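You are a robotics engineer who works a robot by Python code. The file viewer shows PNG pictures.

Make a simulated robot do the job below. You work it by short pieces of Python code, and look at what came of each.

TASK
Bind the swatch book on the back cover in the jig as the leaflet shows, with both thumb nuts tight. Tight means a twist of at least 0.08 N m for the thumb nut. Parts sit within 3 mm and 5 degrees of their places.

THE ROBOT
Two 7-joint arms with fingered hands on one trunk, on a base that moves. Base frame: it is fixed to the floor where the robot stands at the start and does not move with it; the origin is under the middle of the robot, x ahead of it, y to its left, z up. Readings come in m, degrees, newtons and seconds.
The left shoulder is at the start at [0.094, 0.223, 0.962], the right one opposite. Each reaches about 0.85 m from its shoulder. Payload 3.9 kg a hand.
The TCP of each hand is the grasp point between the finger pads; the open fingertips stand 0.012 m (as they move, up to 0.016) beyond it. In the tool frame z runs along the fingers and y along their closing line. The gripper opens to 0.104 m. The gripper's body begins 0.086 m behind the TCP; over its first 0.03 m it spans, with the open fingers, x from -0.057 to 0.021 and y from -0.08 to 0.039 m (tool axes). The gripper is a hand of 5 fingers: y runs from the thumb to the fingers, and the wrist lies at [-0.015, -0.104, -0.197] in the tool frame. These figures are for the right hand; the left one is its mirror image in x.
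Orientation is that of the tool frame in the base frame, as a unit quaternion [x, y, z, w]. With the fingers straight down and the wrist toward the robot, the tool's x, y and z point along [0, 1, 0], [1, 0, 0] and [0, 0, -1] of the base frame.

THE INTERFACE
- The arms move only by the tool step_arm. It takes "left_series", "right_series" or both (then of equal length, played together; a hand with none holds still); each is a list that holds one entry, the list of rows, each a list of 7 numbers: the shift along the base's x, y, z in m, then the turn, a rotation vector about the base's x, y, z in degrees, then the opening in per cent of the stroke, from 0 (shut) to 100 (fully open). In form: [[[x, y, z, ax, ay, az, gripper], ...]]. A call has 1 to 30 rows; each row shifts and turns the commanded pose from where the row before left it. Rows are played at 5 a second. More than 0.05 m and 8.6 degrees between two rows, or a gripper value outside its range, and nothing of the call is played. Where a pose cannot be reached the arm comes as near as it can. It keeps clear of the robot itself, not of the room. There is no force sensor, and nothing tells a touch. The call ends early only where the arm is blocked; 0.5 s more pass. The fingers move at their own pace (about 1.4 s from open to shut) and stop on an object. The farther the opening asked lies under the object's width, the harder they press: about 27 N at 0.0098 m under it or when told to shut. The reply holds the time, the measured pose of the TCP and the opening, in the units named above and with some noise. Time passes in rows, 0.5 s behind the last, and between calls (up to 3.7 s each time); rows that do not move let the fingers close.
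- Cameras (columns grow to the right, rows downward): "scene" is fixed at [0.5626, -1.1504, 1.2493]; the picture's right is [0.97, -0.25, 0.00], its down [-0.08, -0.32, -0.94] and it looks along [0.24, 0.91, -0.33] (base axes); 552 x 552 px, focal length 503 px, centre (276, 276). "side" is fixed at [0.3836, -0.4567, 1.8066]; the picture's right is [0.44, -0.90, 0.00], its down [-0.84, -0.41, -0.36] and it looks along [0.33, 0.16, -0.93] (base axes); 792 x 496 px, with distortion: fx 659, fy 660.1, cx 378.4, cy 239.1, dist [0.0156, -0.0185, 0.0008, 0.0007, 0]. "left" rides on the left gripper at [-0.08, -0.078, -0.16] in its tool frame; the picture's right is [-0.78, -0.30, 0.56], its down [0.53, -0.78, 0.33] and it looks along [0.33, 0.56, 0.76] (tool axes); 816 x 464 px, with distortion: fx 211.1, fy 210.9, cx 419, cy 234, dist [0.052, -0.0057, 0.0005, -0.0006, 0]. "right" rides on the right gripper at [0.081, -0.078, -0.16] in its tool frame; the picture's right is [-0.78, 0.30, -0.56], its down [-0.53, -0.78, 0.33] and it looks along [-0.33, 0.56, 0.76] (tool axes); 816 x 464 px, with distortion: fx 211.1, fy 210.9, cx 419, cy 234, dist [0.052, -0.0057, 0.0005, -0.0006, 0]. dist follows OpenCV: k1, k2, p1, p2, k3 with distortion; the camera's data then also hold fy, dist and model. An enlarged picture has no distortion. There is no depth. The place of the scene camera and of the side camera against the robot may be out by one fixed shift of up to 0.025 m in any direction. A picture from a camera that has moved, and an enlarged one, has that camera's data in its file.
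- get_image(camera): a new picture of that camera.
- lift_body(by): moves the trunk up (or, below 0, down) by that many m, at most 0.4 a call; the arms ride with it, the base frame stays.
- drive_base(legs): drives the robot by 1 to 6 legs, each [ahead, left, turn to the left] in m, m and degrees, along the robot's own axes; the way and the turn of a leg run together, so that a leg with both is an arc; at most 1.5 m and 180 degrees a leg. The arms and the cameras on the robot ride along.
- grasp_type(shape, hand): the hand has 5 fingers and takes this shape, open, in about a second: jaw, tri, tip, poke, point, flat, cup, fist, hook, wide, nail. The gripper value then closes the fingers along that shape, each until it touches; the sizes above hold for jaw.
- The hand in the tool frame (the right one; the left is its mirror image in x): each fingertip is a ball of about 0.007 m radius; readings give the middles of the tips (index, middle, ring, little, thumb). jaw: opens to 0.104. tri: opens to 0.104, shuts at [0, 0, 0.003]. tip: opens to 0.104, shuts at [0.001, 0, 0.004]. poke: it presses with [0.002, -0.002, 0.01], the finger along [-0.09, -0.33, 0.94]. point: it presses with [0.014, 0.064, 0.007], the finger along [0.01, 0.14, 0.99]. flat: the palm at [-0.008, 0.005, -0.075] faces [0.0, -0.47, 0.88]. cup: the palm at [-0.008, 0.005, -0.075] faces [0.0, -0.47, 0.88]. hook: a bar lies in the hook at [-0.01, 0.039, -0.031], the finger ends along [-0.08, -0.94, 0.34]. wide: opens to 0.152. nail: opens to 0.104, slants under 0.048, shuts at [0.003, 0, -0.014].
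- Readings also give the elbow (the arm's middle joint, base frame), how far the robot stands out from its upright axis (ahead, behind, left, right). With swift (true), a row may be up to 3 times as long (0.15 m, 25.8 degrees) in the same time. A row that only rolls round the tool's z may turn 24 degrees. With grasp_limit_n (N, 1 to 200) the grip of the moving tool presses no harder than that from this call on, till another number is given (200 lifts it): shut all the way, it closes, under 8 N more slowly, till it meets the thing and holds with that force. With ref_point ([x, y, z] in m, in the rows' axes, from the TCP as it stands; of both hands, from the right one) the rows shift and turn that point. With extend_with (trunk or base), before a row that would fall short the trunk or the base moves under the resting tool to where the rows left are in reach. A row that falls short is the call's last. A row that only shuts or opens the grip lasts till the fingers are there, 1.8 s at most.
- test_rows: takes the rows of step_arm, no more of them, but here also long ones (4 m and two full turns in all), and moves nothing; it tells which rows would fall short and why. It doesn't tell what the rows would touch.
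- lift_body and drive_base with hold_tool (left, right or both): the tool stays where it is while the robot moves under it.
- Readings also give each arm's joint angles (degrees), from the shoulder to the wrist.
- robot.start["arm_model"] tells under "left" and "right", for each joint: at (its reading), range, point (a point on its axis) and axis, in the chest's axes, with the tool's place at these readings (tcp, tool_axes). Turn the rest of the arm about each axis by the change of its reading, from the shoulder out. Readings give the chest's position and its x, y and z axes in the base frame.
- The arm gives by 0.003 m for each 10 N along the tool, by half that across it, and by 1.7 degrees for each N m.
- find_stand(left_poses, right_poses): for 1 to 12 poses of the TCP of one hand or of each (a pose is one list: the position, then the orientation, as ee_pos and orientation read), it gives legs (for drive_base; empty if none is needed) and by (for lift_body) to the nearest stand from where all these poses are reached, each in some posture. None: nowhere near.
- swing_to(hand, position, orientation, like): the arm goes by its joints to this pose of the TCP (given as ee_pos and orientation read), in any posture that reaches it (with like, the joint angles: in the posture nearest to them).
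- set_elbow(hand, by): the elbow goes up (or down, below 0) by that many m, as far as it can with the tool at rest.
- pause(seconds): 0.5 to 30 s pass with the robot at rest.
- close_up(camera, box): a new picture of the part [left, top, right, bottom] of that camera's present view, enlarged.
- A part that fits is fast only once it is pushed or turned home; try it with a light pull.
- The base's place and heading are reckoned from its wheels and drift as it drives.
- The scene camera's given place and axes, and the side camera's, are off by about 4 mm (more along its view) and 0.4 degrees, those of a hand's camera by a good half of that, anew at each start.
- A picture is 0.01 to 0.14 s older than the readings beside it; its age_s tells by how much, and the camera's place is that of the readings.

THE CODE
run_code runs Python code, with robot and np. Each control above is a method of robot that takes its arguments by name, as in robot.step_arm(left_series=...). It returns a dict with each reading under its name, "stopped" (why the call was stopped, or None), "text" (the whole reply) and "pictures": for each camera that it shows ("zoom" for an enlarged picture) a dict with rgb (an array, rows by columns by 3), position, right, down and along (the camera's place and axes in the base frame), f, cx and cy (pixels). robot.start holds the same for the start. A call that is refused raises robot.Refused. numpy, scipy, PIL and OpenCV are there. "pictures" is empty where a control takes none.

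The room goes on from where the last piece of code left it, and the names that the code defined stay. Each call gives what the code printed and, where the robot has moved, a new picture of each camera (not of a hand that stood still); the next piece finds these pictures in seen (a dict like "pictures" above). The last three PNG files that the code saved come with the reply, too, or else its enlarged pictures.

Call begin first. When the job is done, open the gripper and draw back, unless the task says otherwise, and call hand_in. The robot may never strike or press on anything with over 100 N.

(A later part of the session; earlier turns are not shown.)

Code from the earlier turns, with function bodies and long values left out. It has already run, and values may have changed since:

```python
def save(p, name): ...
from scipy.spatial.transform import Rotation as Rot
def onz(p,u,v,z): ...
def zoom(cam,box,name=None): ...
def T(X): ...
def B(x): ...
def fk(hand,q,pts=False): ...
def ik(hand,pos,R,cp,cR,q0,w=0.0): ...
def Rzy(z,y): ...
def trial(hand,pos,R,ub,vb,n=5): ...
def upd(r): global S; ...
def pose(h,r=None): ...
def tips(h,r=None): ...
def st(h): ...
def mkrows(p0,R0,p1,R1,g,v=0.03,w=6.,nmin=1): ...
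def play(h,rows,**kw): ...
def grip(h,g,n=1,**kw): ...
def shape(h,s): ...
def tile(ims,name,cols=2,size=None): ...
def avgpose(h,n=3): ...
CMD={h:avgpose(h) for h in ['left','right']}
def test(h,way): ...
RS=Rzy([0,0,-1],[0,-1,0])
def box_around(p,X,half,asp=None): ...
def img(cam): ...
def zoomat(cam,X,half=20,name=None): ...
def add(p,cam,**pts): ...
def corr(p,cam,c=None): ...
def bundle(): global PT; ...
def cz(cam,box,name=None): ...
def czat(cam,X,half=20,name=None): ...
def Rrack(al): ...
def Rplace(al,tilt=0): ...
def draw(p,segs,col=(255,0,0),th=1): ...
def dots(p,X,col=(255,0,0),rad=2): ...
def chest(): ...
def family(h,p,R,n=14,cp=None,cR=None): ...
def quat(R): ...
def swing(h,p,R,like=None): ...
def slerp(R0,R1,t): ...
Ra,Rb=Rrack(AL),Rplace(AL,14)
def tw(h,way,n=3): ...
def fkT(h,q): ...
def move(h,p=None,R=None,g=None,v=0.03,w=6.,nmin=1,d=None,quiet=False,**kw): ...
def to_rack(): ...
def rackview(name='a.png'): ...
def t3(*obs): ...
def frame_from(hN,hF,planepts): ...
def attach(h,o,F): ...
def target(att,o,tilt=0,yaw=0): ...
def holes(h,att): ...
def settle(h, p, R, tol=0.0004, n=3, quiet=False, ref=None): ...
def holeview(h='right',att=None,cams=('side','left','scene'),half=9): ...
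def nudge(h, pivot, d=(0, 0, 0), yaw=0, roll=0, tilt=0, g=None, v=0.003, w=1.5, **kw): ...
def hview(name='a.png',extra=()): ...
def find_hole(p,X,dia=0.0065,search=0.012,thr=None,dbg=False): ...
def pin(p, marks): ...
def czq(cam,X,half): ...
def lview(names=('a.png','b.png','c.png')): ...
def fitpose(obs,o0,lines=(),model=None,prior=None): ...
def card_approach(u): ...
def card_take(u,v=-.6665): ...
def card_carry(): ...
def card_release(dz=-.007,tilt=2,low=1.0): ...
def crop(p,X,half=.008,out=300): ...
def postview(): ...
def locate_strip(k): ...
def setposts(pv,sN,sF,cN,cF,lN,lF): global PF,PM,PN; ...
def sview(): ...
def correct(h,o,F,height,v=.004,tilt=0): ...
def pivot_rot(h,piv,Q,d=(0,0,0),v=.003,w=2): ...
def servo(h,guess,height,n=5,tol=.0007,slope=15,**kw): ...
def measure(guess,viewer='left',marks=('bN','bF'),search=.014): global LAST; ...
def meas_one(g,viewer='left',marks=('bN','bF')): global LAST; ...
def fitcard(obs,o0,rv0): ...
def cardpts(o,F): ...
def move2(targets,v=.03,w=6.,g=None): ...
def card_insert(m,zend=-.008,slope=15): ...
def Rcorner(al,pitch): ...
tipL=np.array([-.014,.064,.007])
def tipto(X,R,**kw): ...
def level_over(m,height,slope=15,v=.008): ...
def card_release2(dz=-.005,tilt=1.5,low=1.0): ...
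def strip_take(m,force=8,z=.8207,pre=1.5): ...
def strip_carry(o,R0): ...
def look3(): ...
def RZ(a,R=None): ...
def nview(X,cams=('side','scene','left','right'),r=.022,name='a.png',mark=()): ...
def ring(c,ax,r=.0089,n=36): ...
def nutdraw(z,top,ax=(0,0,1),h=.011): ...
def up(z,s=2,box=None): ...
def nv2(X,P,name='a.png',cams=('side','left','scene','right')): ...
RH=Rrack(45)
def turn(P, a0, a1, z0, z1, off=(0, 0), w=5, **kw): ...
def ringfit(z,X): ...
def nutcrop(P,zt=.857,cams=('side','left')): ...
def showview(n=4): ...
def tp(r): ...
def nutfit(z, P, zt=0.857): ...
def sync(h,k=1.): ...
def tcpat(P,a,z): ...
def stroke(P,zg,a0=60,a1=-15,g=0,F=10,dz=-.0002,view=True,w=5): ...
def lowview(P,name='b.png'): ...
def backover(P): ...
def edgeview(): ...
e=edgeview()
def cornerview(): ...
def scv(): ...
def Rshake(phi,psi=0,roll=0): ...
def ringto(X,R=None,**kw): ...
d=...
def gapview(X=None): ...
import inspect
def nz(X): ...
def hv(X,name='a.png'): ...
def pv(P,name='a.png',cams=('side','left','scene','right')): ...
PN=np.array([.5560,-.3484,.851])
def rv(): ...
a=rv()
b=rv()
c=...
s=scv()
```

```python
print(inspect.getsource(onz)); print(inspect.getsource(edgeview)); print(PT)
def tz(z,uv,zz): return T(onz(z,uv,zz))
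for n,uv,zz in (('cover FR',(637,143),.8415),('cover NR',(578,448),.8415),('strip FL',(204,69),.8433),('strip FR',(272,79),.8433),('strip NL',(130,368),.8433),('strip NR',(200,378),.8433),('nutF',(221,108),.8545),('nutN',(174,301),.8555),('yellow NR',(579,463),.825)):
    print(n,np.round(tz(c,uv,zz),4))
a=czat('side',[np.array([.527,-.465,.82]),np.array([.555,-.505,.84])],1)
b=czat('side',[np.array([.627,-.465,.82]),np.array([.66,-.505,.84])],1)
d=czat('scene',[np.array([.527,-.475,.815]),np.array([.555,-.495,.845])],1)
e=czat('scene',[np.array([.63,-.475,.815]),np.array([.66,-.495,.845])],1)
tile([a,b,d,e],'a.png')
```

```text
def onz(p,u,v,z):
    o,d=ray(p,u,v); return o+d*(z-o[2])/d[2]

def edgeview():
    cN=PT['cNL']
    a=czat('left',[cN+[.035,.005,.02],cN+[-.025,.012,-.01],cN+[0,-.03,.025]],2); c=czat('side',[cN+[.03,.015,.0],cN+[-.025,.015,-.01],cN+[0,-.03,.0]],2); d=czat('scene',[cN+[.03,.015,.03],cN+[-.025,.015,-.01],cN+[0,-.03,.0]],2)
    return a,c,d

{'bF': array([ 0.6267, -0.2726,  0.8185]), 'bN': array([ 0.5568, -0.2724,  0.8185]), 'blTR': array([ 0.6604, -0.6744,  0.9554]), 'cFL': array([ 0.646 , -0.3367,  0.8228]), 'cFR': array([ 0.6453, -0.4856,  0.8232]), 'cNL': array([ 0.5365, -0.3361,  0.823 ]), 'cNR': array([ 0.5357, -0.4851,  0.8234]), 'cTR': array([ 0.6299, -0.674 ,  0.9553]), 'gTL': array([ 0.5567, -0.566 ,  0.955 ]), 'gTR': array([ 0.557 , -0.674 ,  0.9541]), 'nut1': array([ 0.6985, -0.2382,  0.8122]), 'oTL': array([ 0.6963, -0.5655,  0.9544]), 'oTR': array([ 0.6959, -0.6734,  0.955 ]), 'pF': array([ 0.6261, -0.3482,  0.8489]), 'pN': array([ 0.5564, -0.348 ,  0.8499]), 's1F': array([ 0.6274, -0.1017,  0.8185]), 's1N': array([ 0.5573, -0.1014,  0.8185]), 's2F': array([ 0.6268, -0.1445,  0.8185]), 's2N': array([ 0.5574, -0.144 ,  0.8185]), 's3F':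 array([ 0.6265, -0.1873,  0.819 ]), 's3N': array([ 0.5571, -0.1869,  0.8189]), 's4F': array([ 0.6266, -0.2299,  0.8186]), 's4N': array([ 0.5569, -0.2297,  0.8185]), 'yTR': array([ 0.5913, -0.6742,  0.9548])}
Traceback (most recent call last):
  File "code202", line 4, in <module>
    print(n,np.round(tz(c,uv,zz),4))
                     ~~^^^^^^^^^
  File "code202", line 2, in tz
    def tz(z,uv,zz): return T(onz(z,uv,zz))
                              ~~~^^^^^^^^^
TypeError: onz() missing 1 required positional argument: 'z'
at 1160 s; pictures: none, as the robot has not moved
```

```python
def tz(z,uv,zz): return T(onz(z,uv[0],uv[1],zz))
for n,uv,zz in (('cover FR',(637,143),.8415),('cover NR',(578,448),.8415),('strip FL',(204,69),.8433),('strip FR',(272,79),.8433),('strip NL',(130,368),.8433),('strip NR',(200,378),.8433),('nutF',(221,108),.8545),('nutN',(174,301),.8555),('yellow NR',(579,463),.825)):
    print(n,np.round(tz(c,uv,zz),4))
a=czat('side',[np.array([.527,-.465,.82]),np.array([.555,-.505,.84])],1)
b=czat('side',[np.array([.627,-.465,.82]),np.array([.66,-.505,.84])],1)
d=czat('scene',[np.array([.527,-.475,.815]),np.array([.555,-.495,.845])],1)
e=czat('scene',[np.array([.63,-.475,.815]),np.array([.66,-.495,.845])],1)
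nomN=[[.5357,-.4855,zz] for zz in (.8232,.825,.829,.833,.837,.8415)]; nomF=[[.6455,-.486,zz] for zz in (.8232,.825,.829,.833,.837,.8415)]
tile([dots(a,nomN,(255,0,0),2),dots(b,nomF,(255,0,0),2),dots(d,nomN,(255,0,0),2),dots(e,nomF,(255,0,0),2)],'a.png')
```

```text
cover FR [ 0.6418 -0.4866  0.8415]
cover NR [ 0.5325 -0.4849  0.8415]
strip FL [ 0.6448 -0.3374  0.8433]
strip FR [ 0.6448 -0.3609  0.8433]
strip NL [ 0.5358 -0.336   0.8433]
strip NR [ 0.5361 -0.3593  0.8433]
nutF [ 0.6269 -0.3485  0.8545]
nutN [ 0.5568 -0.3479  0.8555]
yellow NR [ 0.5326 -0.4849  0.825 ]
at 1160 s; pictures: a.png
```

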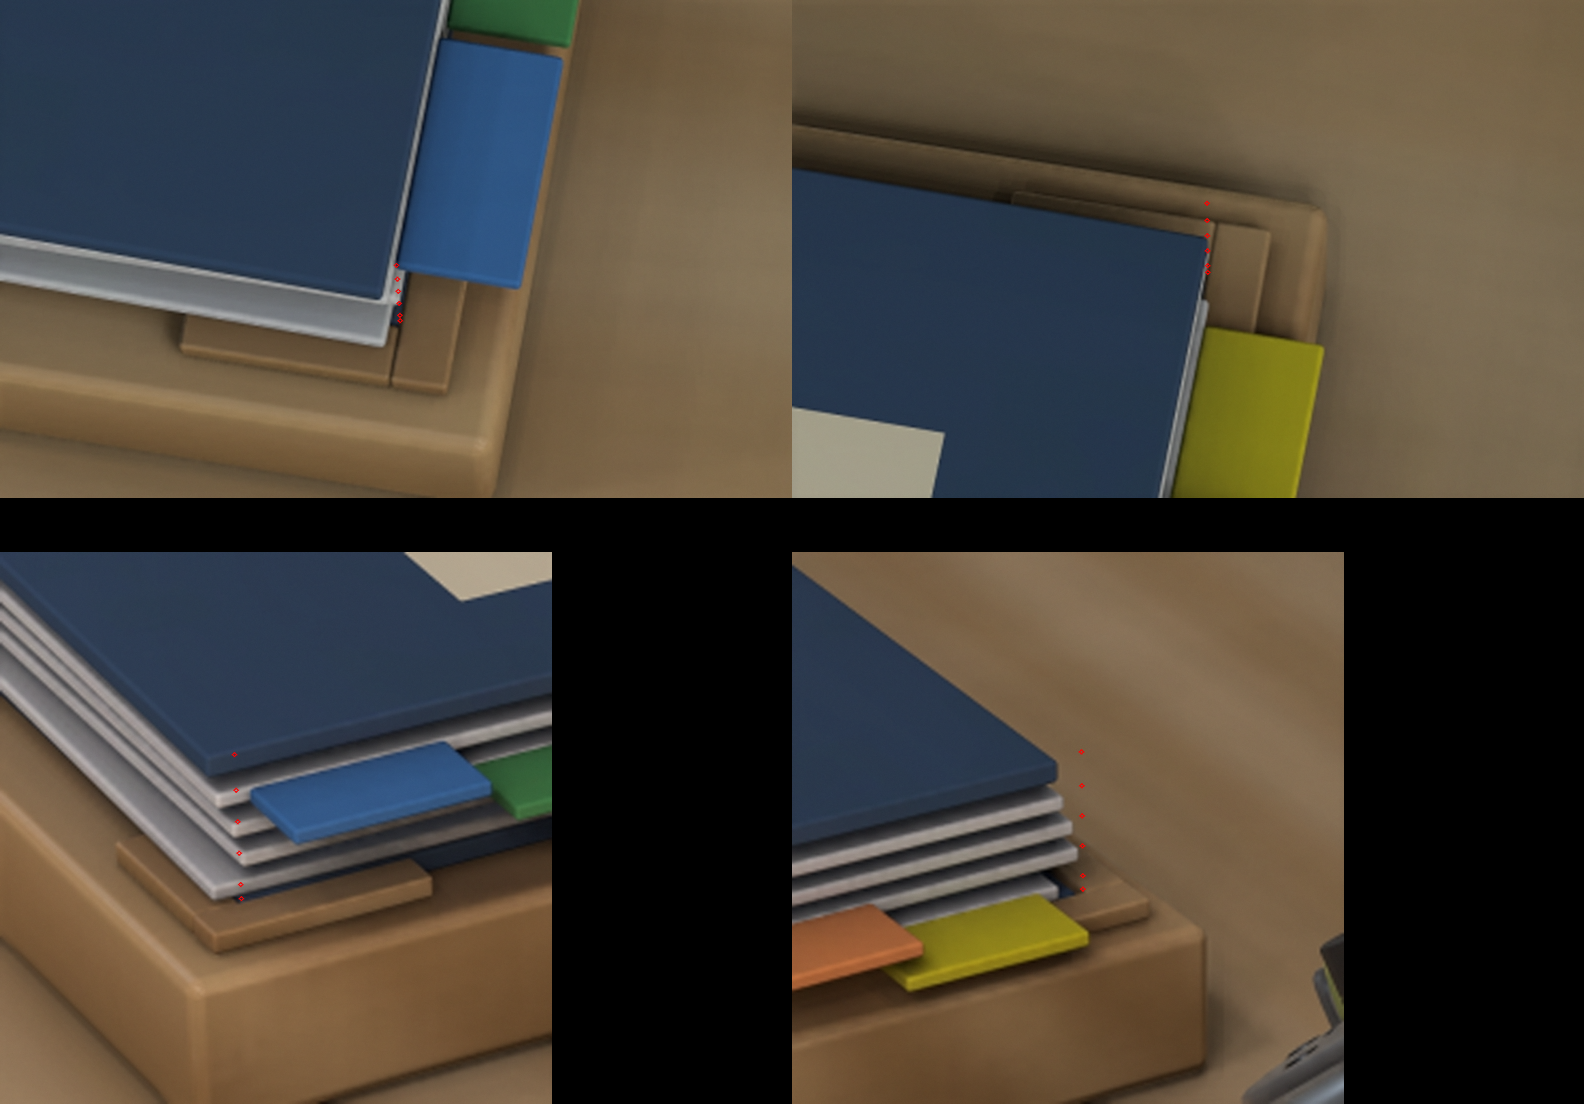

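```python
move('left',[.60,-.27,.92],RS,quiet=True); sync('left',.8)
shape('left','point')
RP=Rot.from_euler('y',-18,degrees=True).as_matrix()@RS; print(np.round(RP.T,2))
tw('left',[(np.array([.518,-.447,.88])-RP@tipL,RP),(np.array([.518,-.447,.8225])-RP@tipL,RP),(np.array([.535,-.447,.8225])-RP@tipL,RP)])
```

```text
[[ 0.95  0.    0.31]
 [ 0.   -1.    0.  ]
 [ 0.31  0.   -0.95]]
every row is in reach
at 1163 s; pictures: scene, left, side
```

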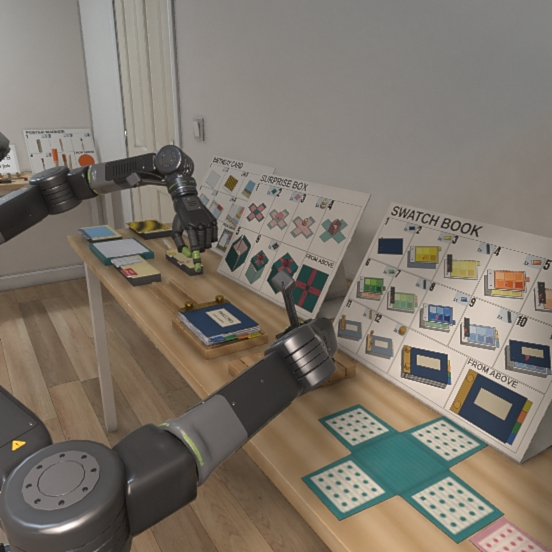

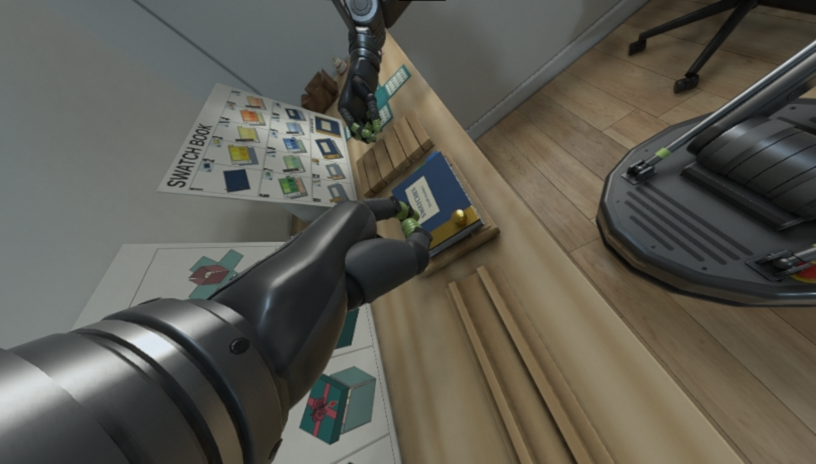

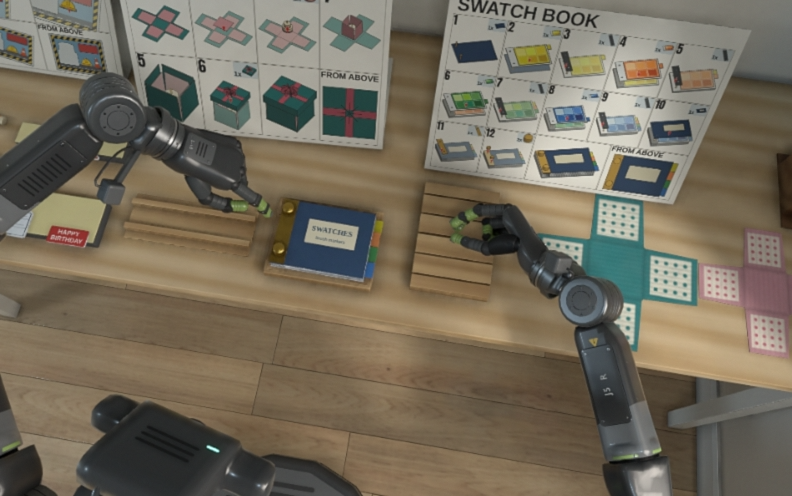

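```python
tipto([.520,-.447,.89],RP); sync('left',.8)
tipto([.521,-.447,.8335],RP,v=.012); print(np.round(tips('left'),4))
def sq():
    d=czat('scene',[np.array([.512,-.44,.818]),np.array([.555,-.495,.85]),np.array([.52,-.44,.85]),np.array([.53,-.495,.815])],1)
    return dots(d,nomN,(255,0,0),2)
def sq2():
    a=czat('side',[np.array([.515,-.43,.82]),np.array([.555,-.505,.84])],1); return dots(a,nomN,(255,0,0),2)
tile([sq(),sq2()],'a.png')
```

```text
left at [ 0.5301 -0.3841  0.8993] err mm [-1.1 -1.1 -1.7] deg [-0. -0. -0.] open 0.096 q [133.  29. -98. 105. 108. -49. -20.]
left at [ 0.534  -0.3822  0.8454] err mm [1.8 0.8 0.9] deg [-0.   0.1  0.1] open 0.096 q [ 129.   30. -102.  108.  100.  -44.  -18.]
[[ 0.5212 -0.4443  0.8409]
 [ 0.5264 -0.3753  0.9035]
 [ 0.5392 -0.3738  0.912 ]
 [ 0.5492 -0.3722  0.92  ]
 [ 0.5085 -0.4131  0.8656]]
at 1166 s; pictures: scene, left, side, a.png
```

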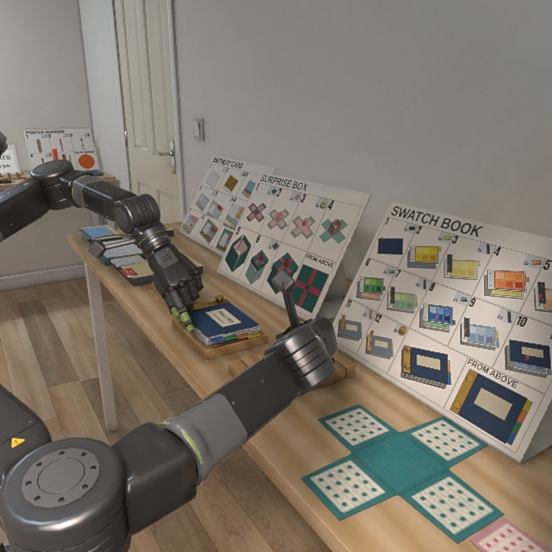

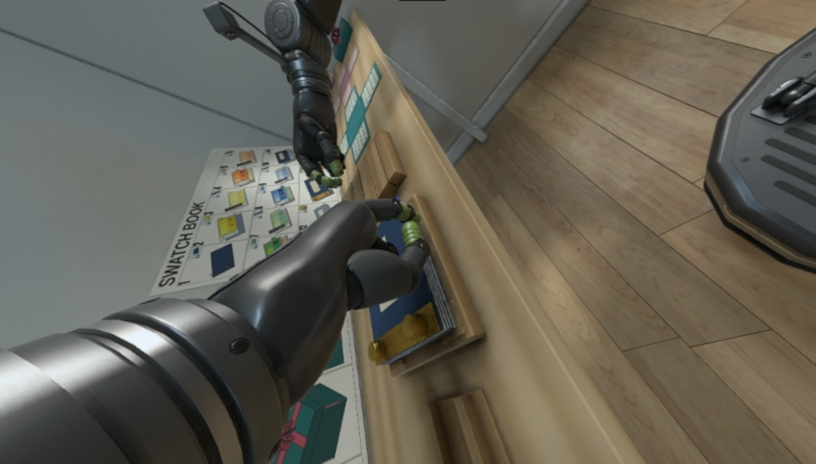

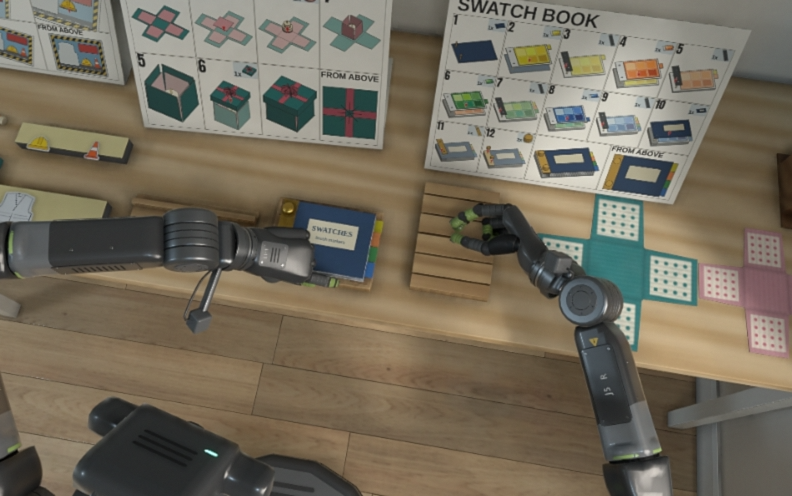

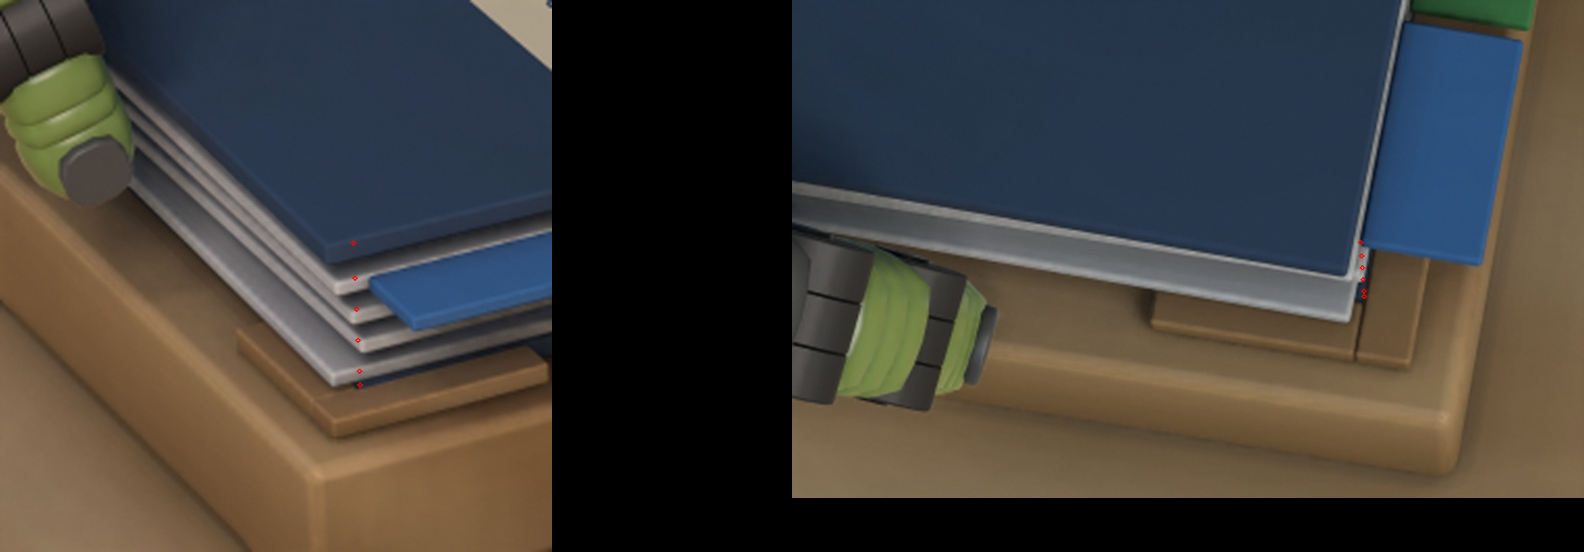

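```python
ims=[]
for u in (.526,.5285):
    tipto([u,-.447,.8318],RP,v=.002,quiet=True); print(np.round(tips('left')[0],4)); ims.append(sq())
tile(ims,'a.png',cols=2)
```

```text
[ 0.5255 -0.443   0.8382]
[ 0.5276 -0.4438  0.8382]
at 1167 s; pictures: scene, left, side, a.png
```

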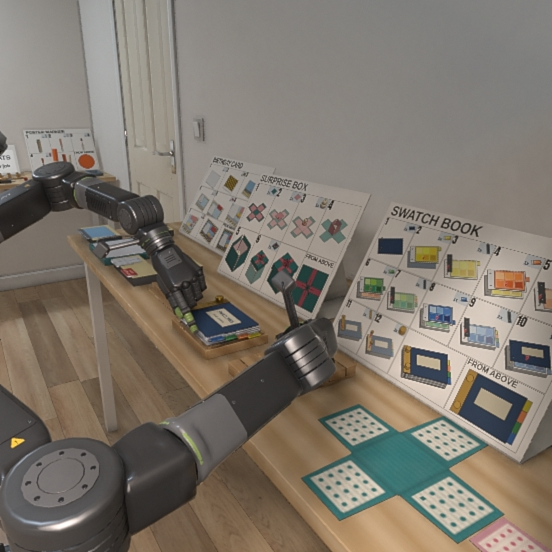

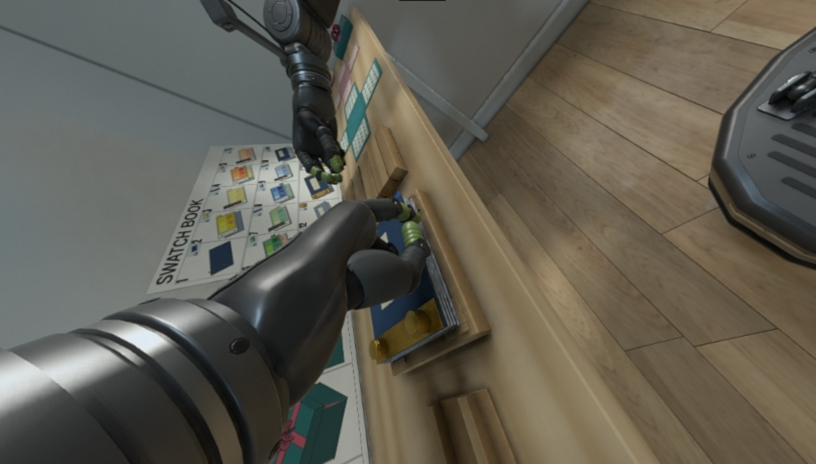

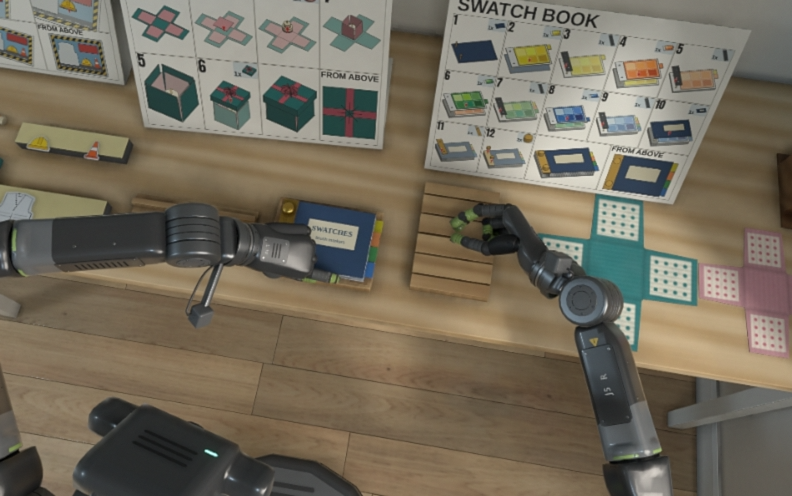

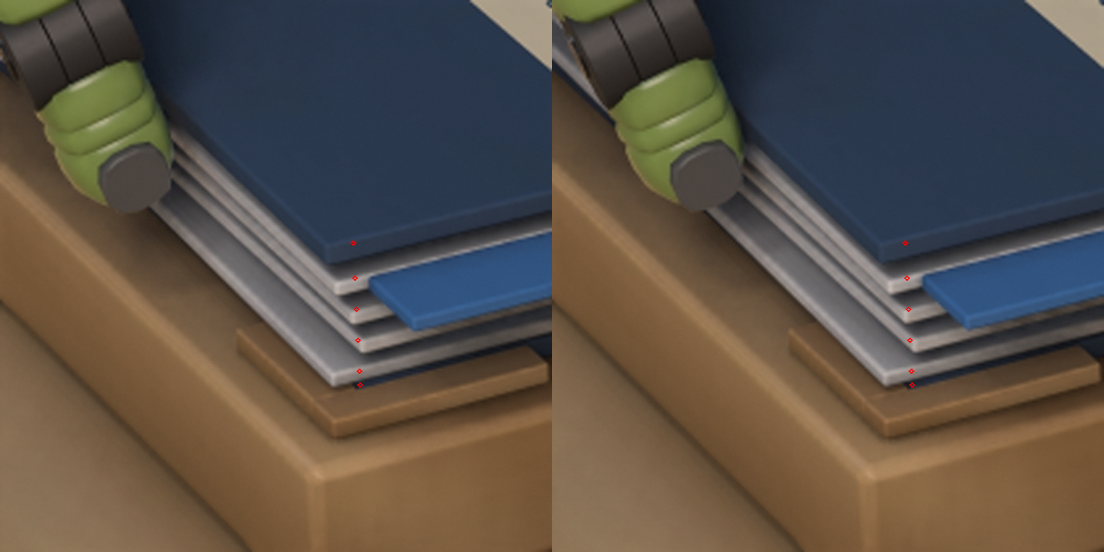

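```python
ims=[]
for u in (.530,.5312):
    tipto([u,-.447,.8320],RP,v=.0015,quiet=True); print(np.round(tips('left')[0],4),np.round(pose('left')[0]-CMD['left'][0],4)); ims.append(sq())
tile(ims,'a.png',cols=2)
```

```text
[ 0.5288 -0.444   0.8383] [ 0.0006  0.0011 -0.0003]
[ 0.531  -0.4445  0.8388] [0.0016 0.0006 0.0002]
at 1169 s; pictures: scene, side, a.png
```

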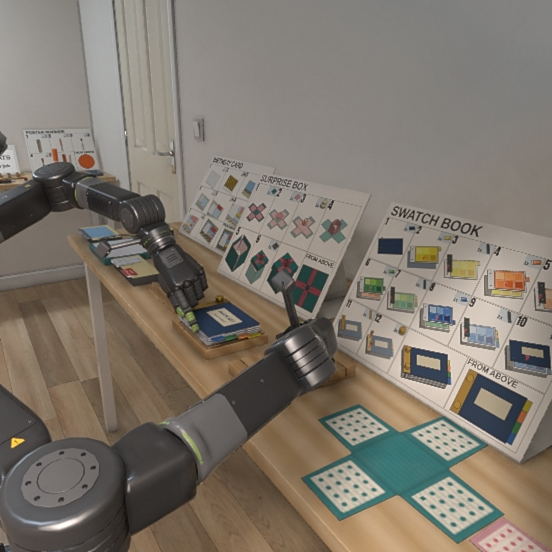

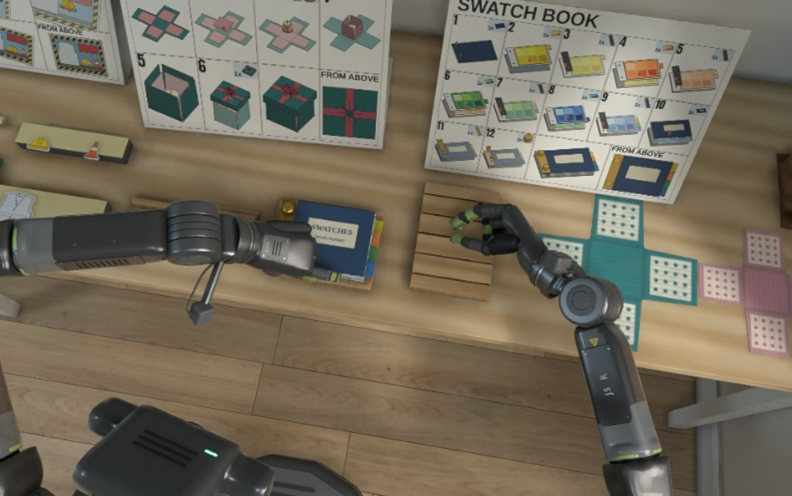

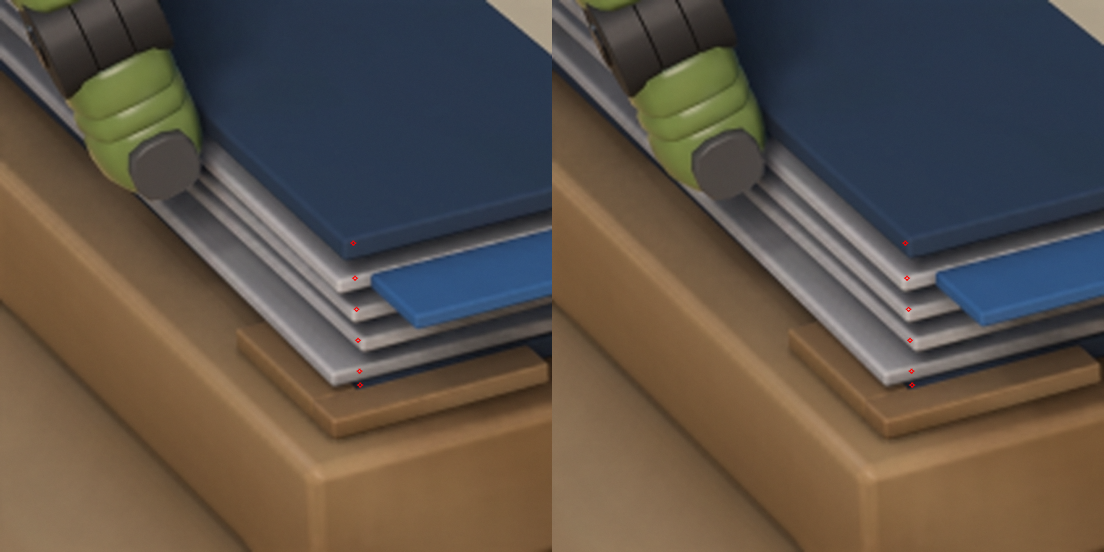

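```python
ims=[]
tipto([.525,-.447,.8320],RP,v=.004,quiet=True)
tipto([.525,-.447,.8222],RP,v=.004,quiet=True); print(np.round(tips('left')[0],4),np.round(pose('left')[0]-CMD['left'][0],4)); ims.append(sq())
for u in (.5290,.5308):
    tipto([u,-.447,.8222],RP,v=.0015,quiet=True); print(np.round(tips('left')[0],4),np.round(pose('left')[0]-CMD['left'][0],4)); ims.append(sq())
tile(ims,'a.png',cols=3)
```

```text
[ 0.5256 -0.4436  0.8296] [ 0.0015  0.0013 -0.0003]
[ 0.5297 -0.4435  0.8306] [0.0016 0.0014 0.0007]
[ 0.5307 -0.4439  0.8289] [ 0.0013  0.0008 -0.0004]
at 1172 s; pictures: scene, left, side, a.png
```

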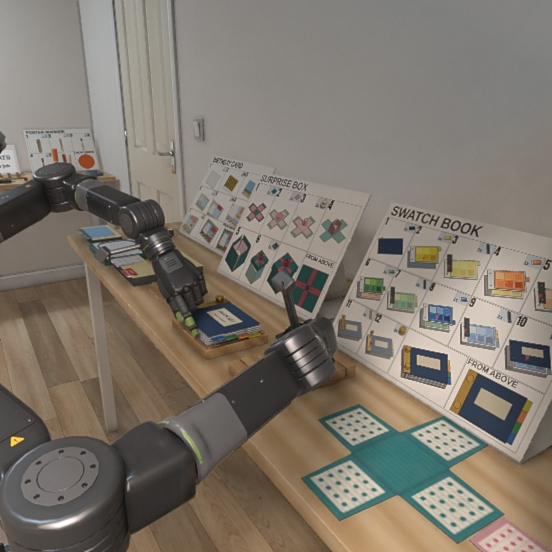

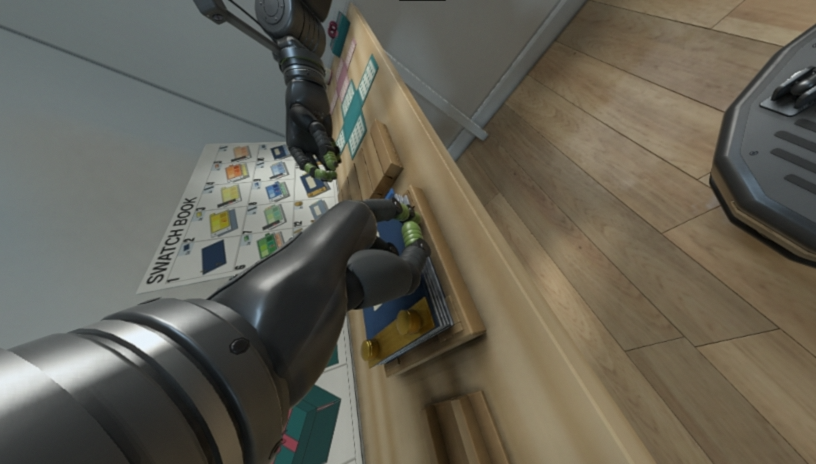

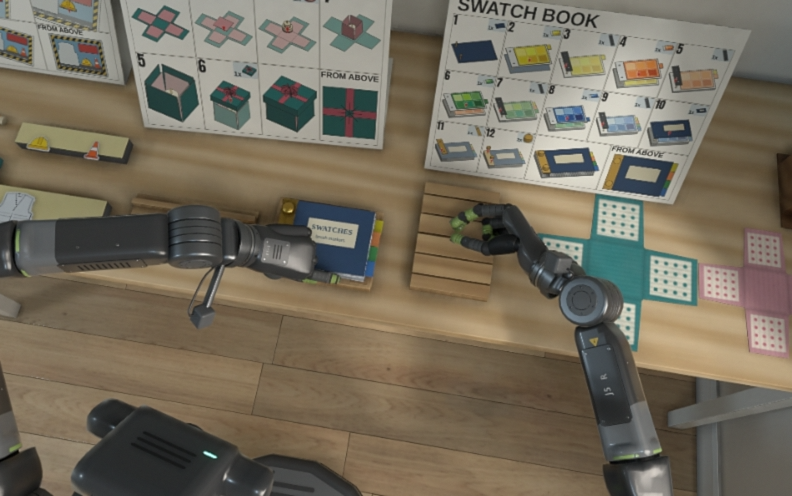

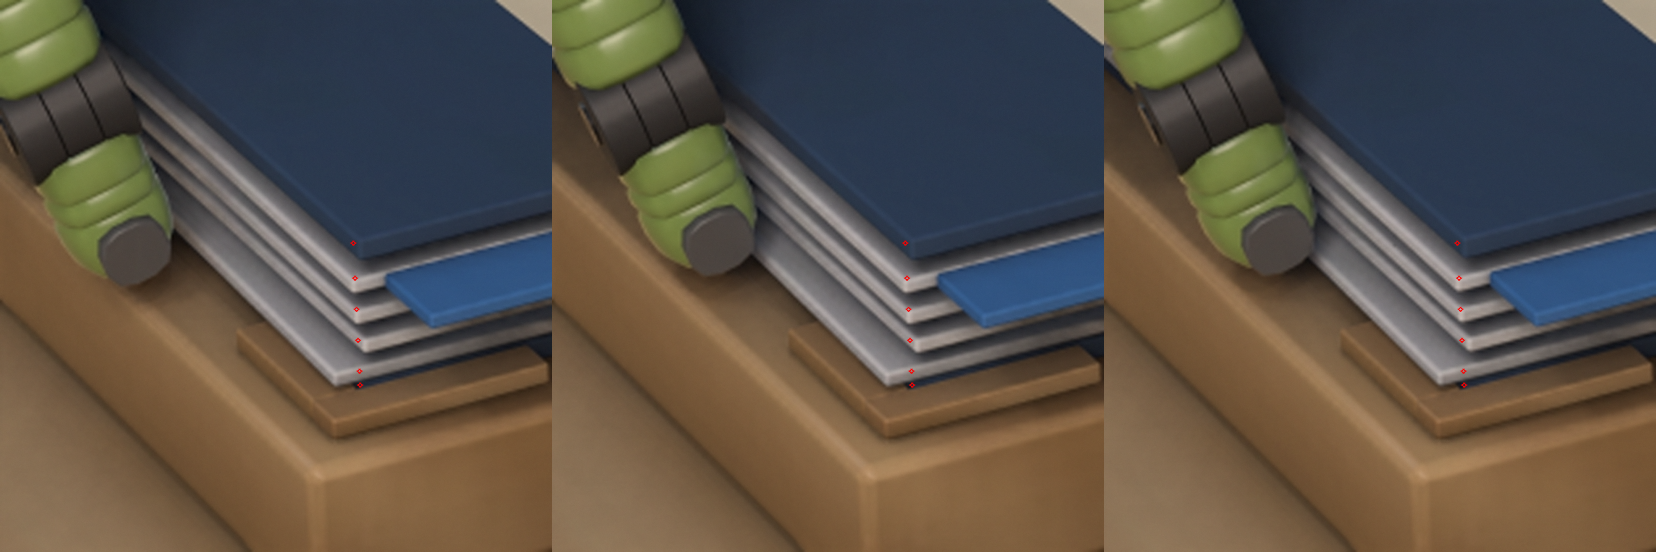

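```python
ims=[]
for u in (.5323,.5337):
    tipto([u,-.447,.8216],RP,v=.0015,quiet=True); print(np.round(tips('left')[0],4),np.round(pose('left')[0]-CMD['left'][0],4)); ims.append(sq())
tile(ims,'a.png',cols=2)
```

```text
[ 0.5314 -0.4452  0.8279] [ 0.0012  0.0012 -0.0003]
[ 0.5329 -0.4446  0.8294] [0.0013 0.0018 0.0012]
at 1173 s; pictures: scene, left, side, a.png
```

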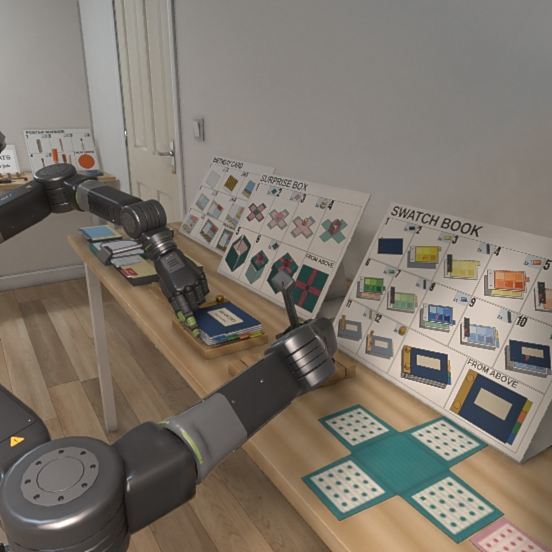

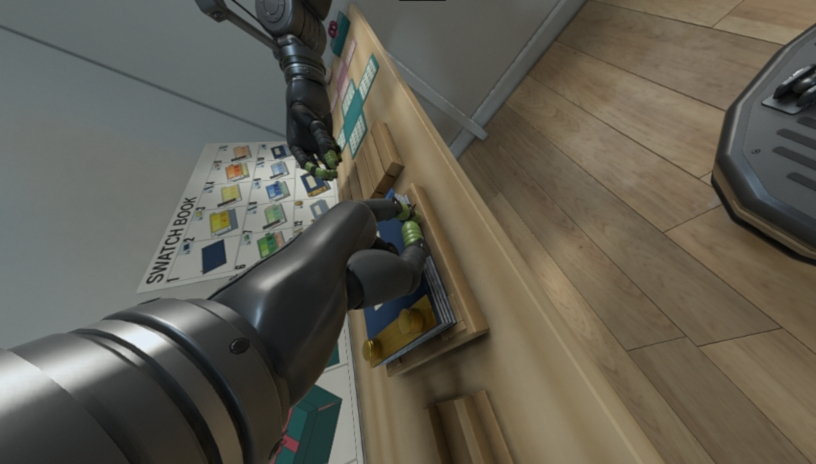

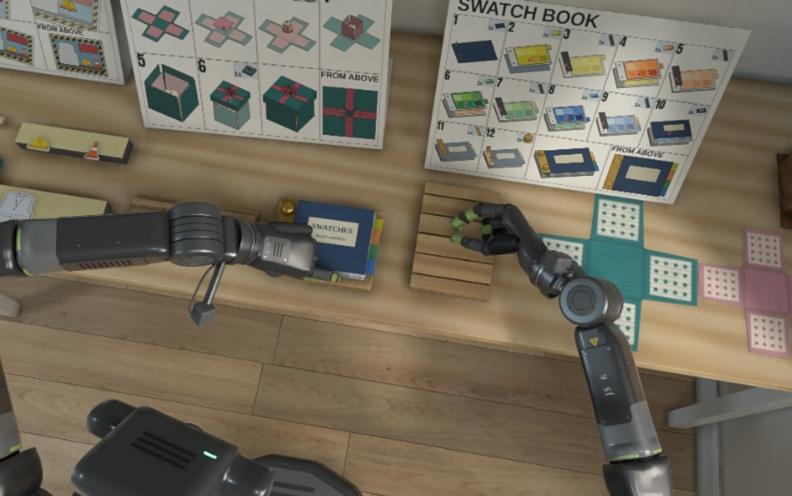

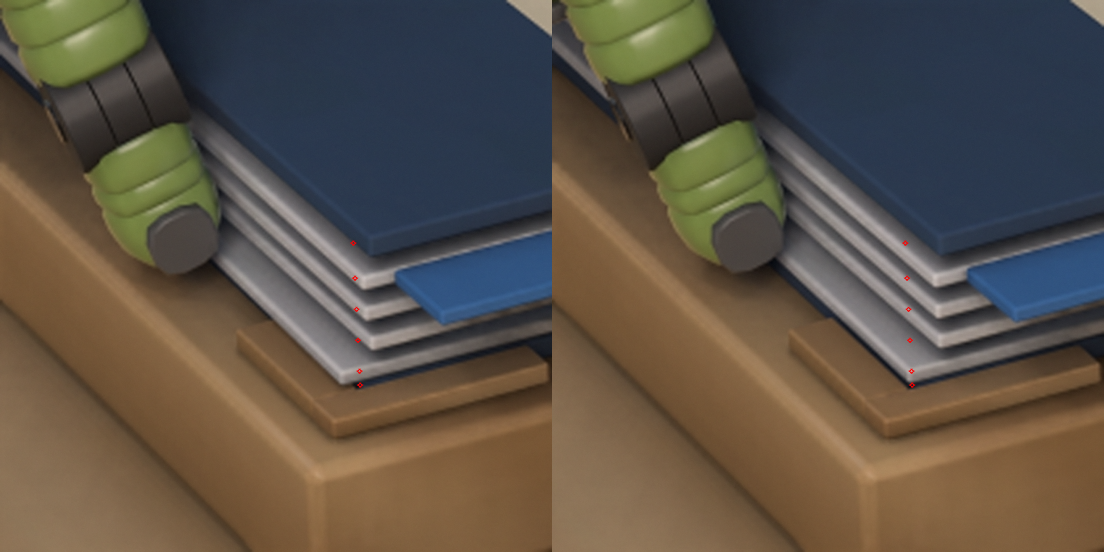

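```python
tipto([.524,-.447,.824],RP,v=.004,quiet=True)
tipto([.522,-.447,.90],RP,v=.025,quiet=True)
for a in (60,75,90):
    RQ=Rot.from_euler('y',18,degrees=True).as_matrix()@RZ(a)
    print(a,np.round(RQ@np.array([-.01,.14,.99]),2)); tw('left',[(np.array([.60,-.43,.91])-RZ(30)@tipL,RZ(30)),(np.array([.662,-.447,.89])-RQ@tipL,RQ),(np.array([.662,-.447,.823])-RQ@tipL,RQ)])
```

```text
60 [-0.2  -0.08 -0.98]
every row is in reach
75 [-0.18 -0.05 -0.98]
every row is in reach
90 [-0.17 -0.01 -0.98]
every row is in reach
at 1176 s; pictures: scene, left, side
```

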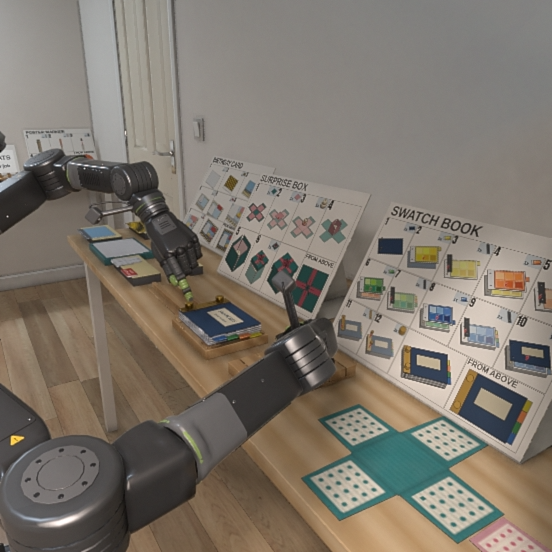

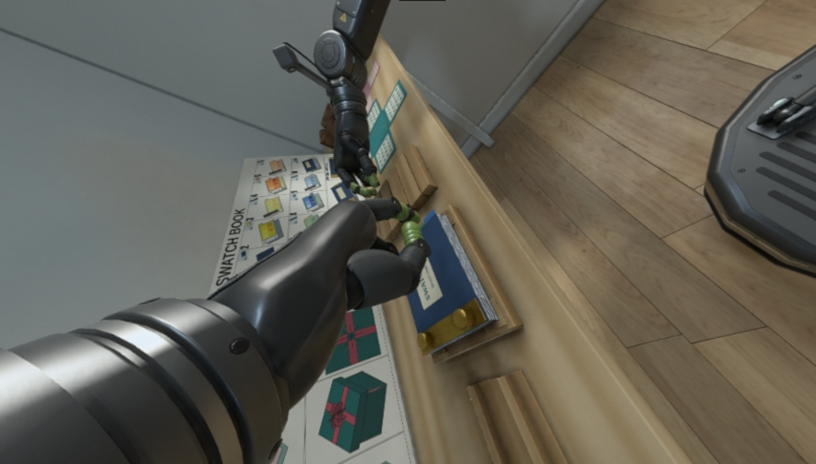

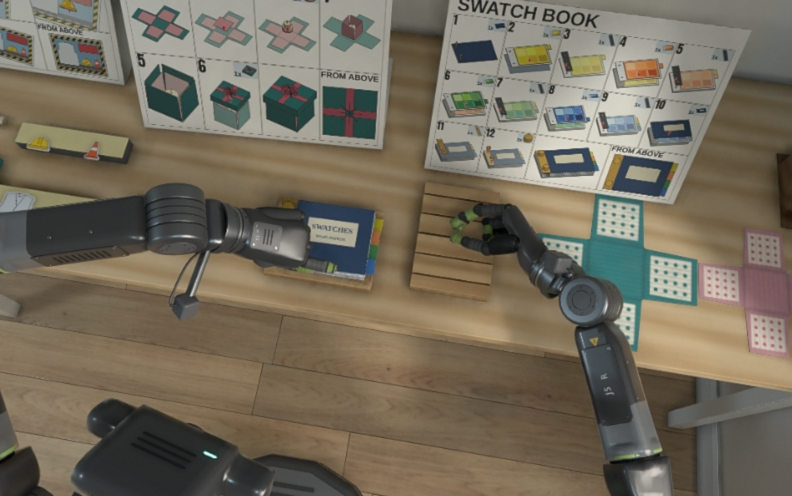

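```python
RQ=Rot.from_euler('y',18,degrees=True).as_matrix()@RZ(75)
tipto([.60,-.43,.91],RZ(30),quiet=True)
tipto([.664,-.447,.89],RQ); sync('left',.8)
tipto([.664,-.447,.845],RQ,v=.02,quiet=True)
tipto([.661,-.447,.8235],RQ,v=.008); print(np.round(tips('left'),4))
def sqf():
    d=czat('scene',[np.array([.67,-.44,.818]),np.array([.63,-.495,.85]),np.array([.67,-.44,.85]),np.array([.63,-.495,.815])],1)
    return dots(d,nomF,(255,0,0),2)
tile([sq(),sqf()],'a.png')
```

```text
left at [ 0.6125 -0.4143  0.9138] err mm [ 1.7  2.6 -0.8] deg [ 0.2 -0.1  0.2] open 0.0961 q [ 141.    3. -113.   66.  118.  -70.   44.]
left at [ 0.6081 -0.4169  0.8488] err mm [0.3 0.  0.7] deg [ 0.3 -0.2  0.2] open 0.0961 q [ 137.    4. -116.   73.  113.  -62.   49.]
[[ 0.6629 -0.4459  0.8317]
 [ 0.6219 -0.405   0.9049]
 [ 0.6249 -0.391   0.9087]
 [ 0.6283 -0.3786  0.9124]
 [ 0.6403 -0.4424  0.8668]]
at 1182 s; pictures: scene, left, side, a.png
```

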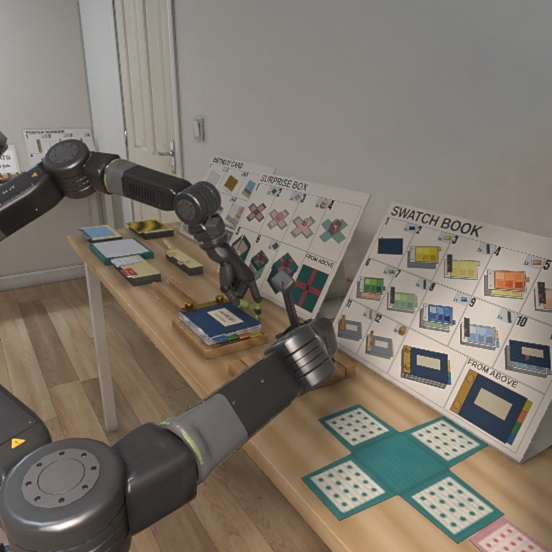

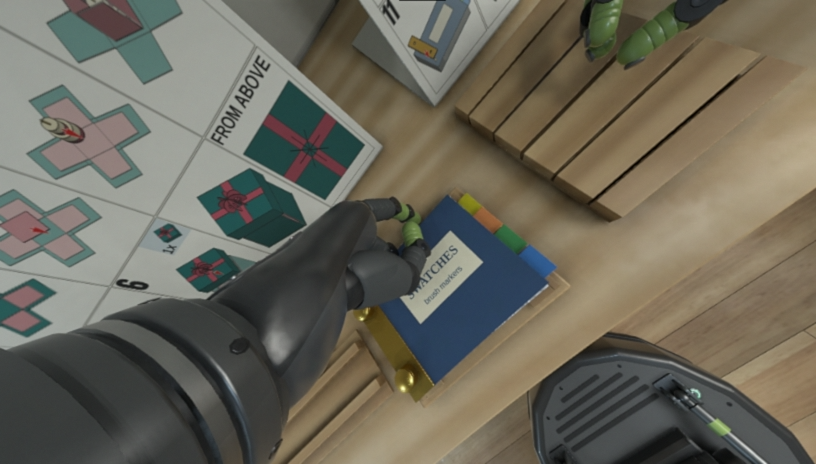

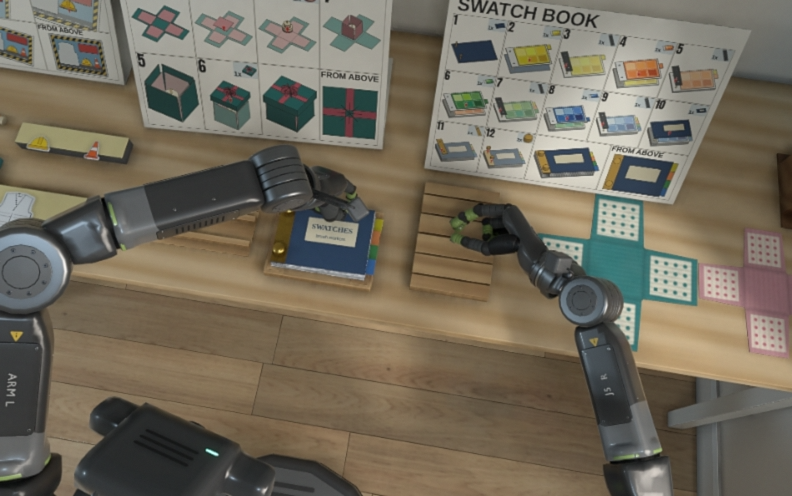

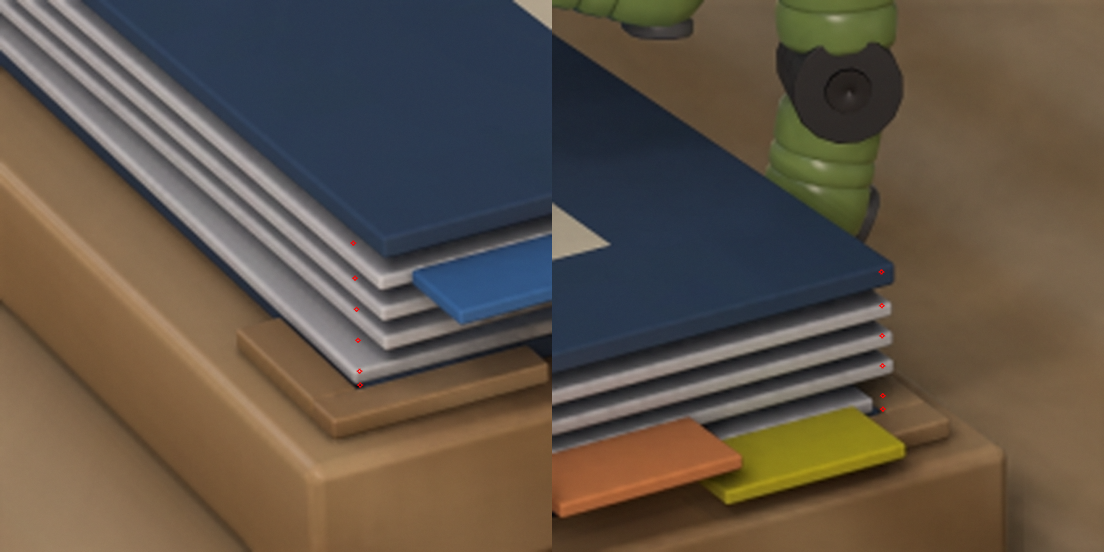

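```python
ims=[]
for u in (.655,.6535,.652):
    tipto([u,-.447,.8225],RQ,v=.002,quiet=True); print(np.round(tips('left')[0],4),np.round(pose('left')[0]-CMD['left'][0],4)); ims.append((sq(),sqf()))
tile([i[0] for i in ims]+[i[1] for i in ims],'a.png',cols=3)
```

```text
[ 0.6574 -0.4465  0.8302] [ 0.0007 -0.0006  0.0002]
[ 0.6545 -0.446   0.8313] [-0.0005 -0.0004  0.0008]
[ 0.6549 -0.4452  0.8315] [0.0007 0.0005 0.0013]
at 1184 s; pictures: scene, left, side, a.png
```

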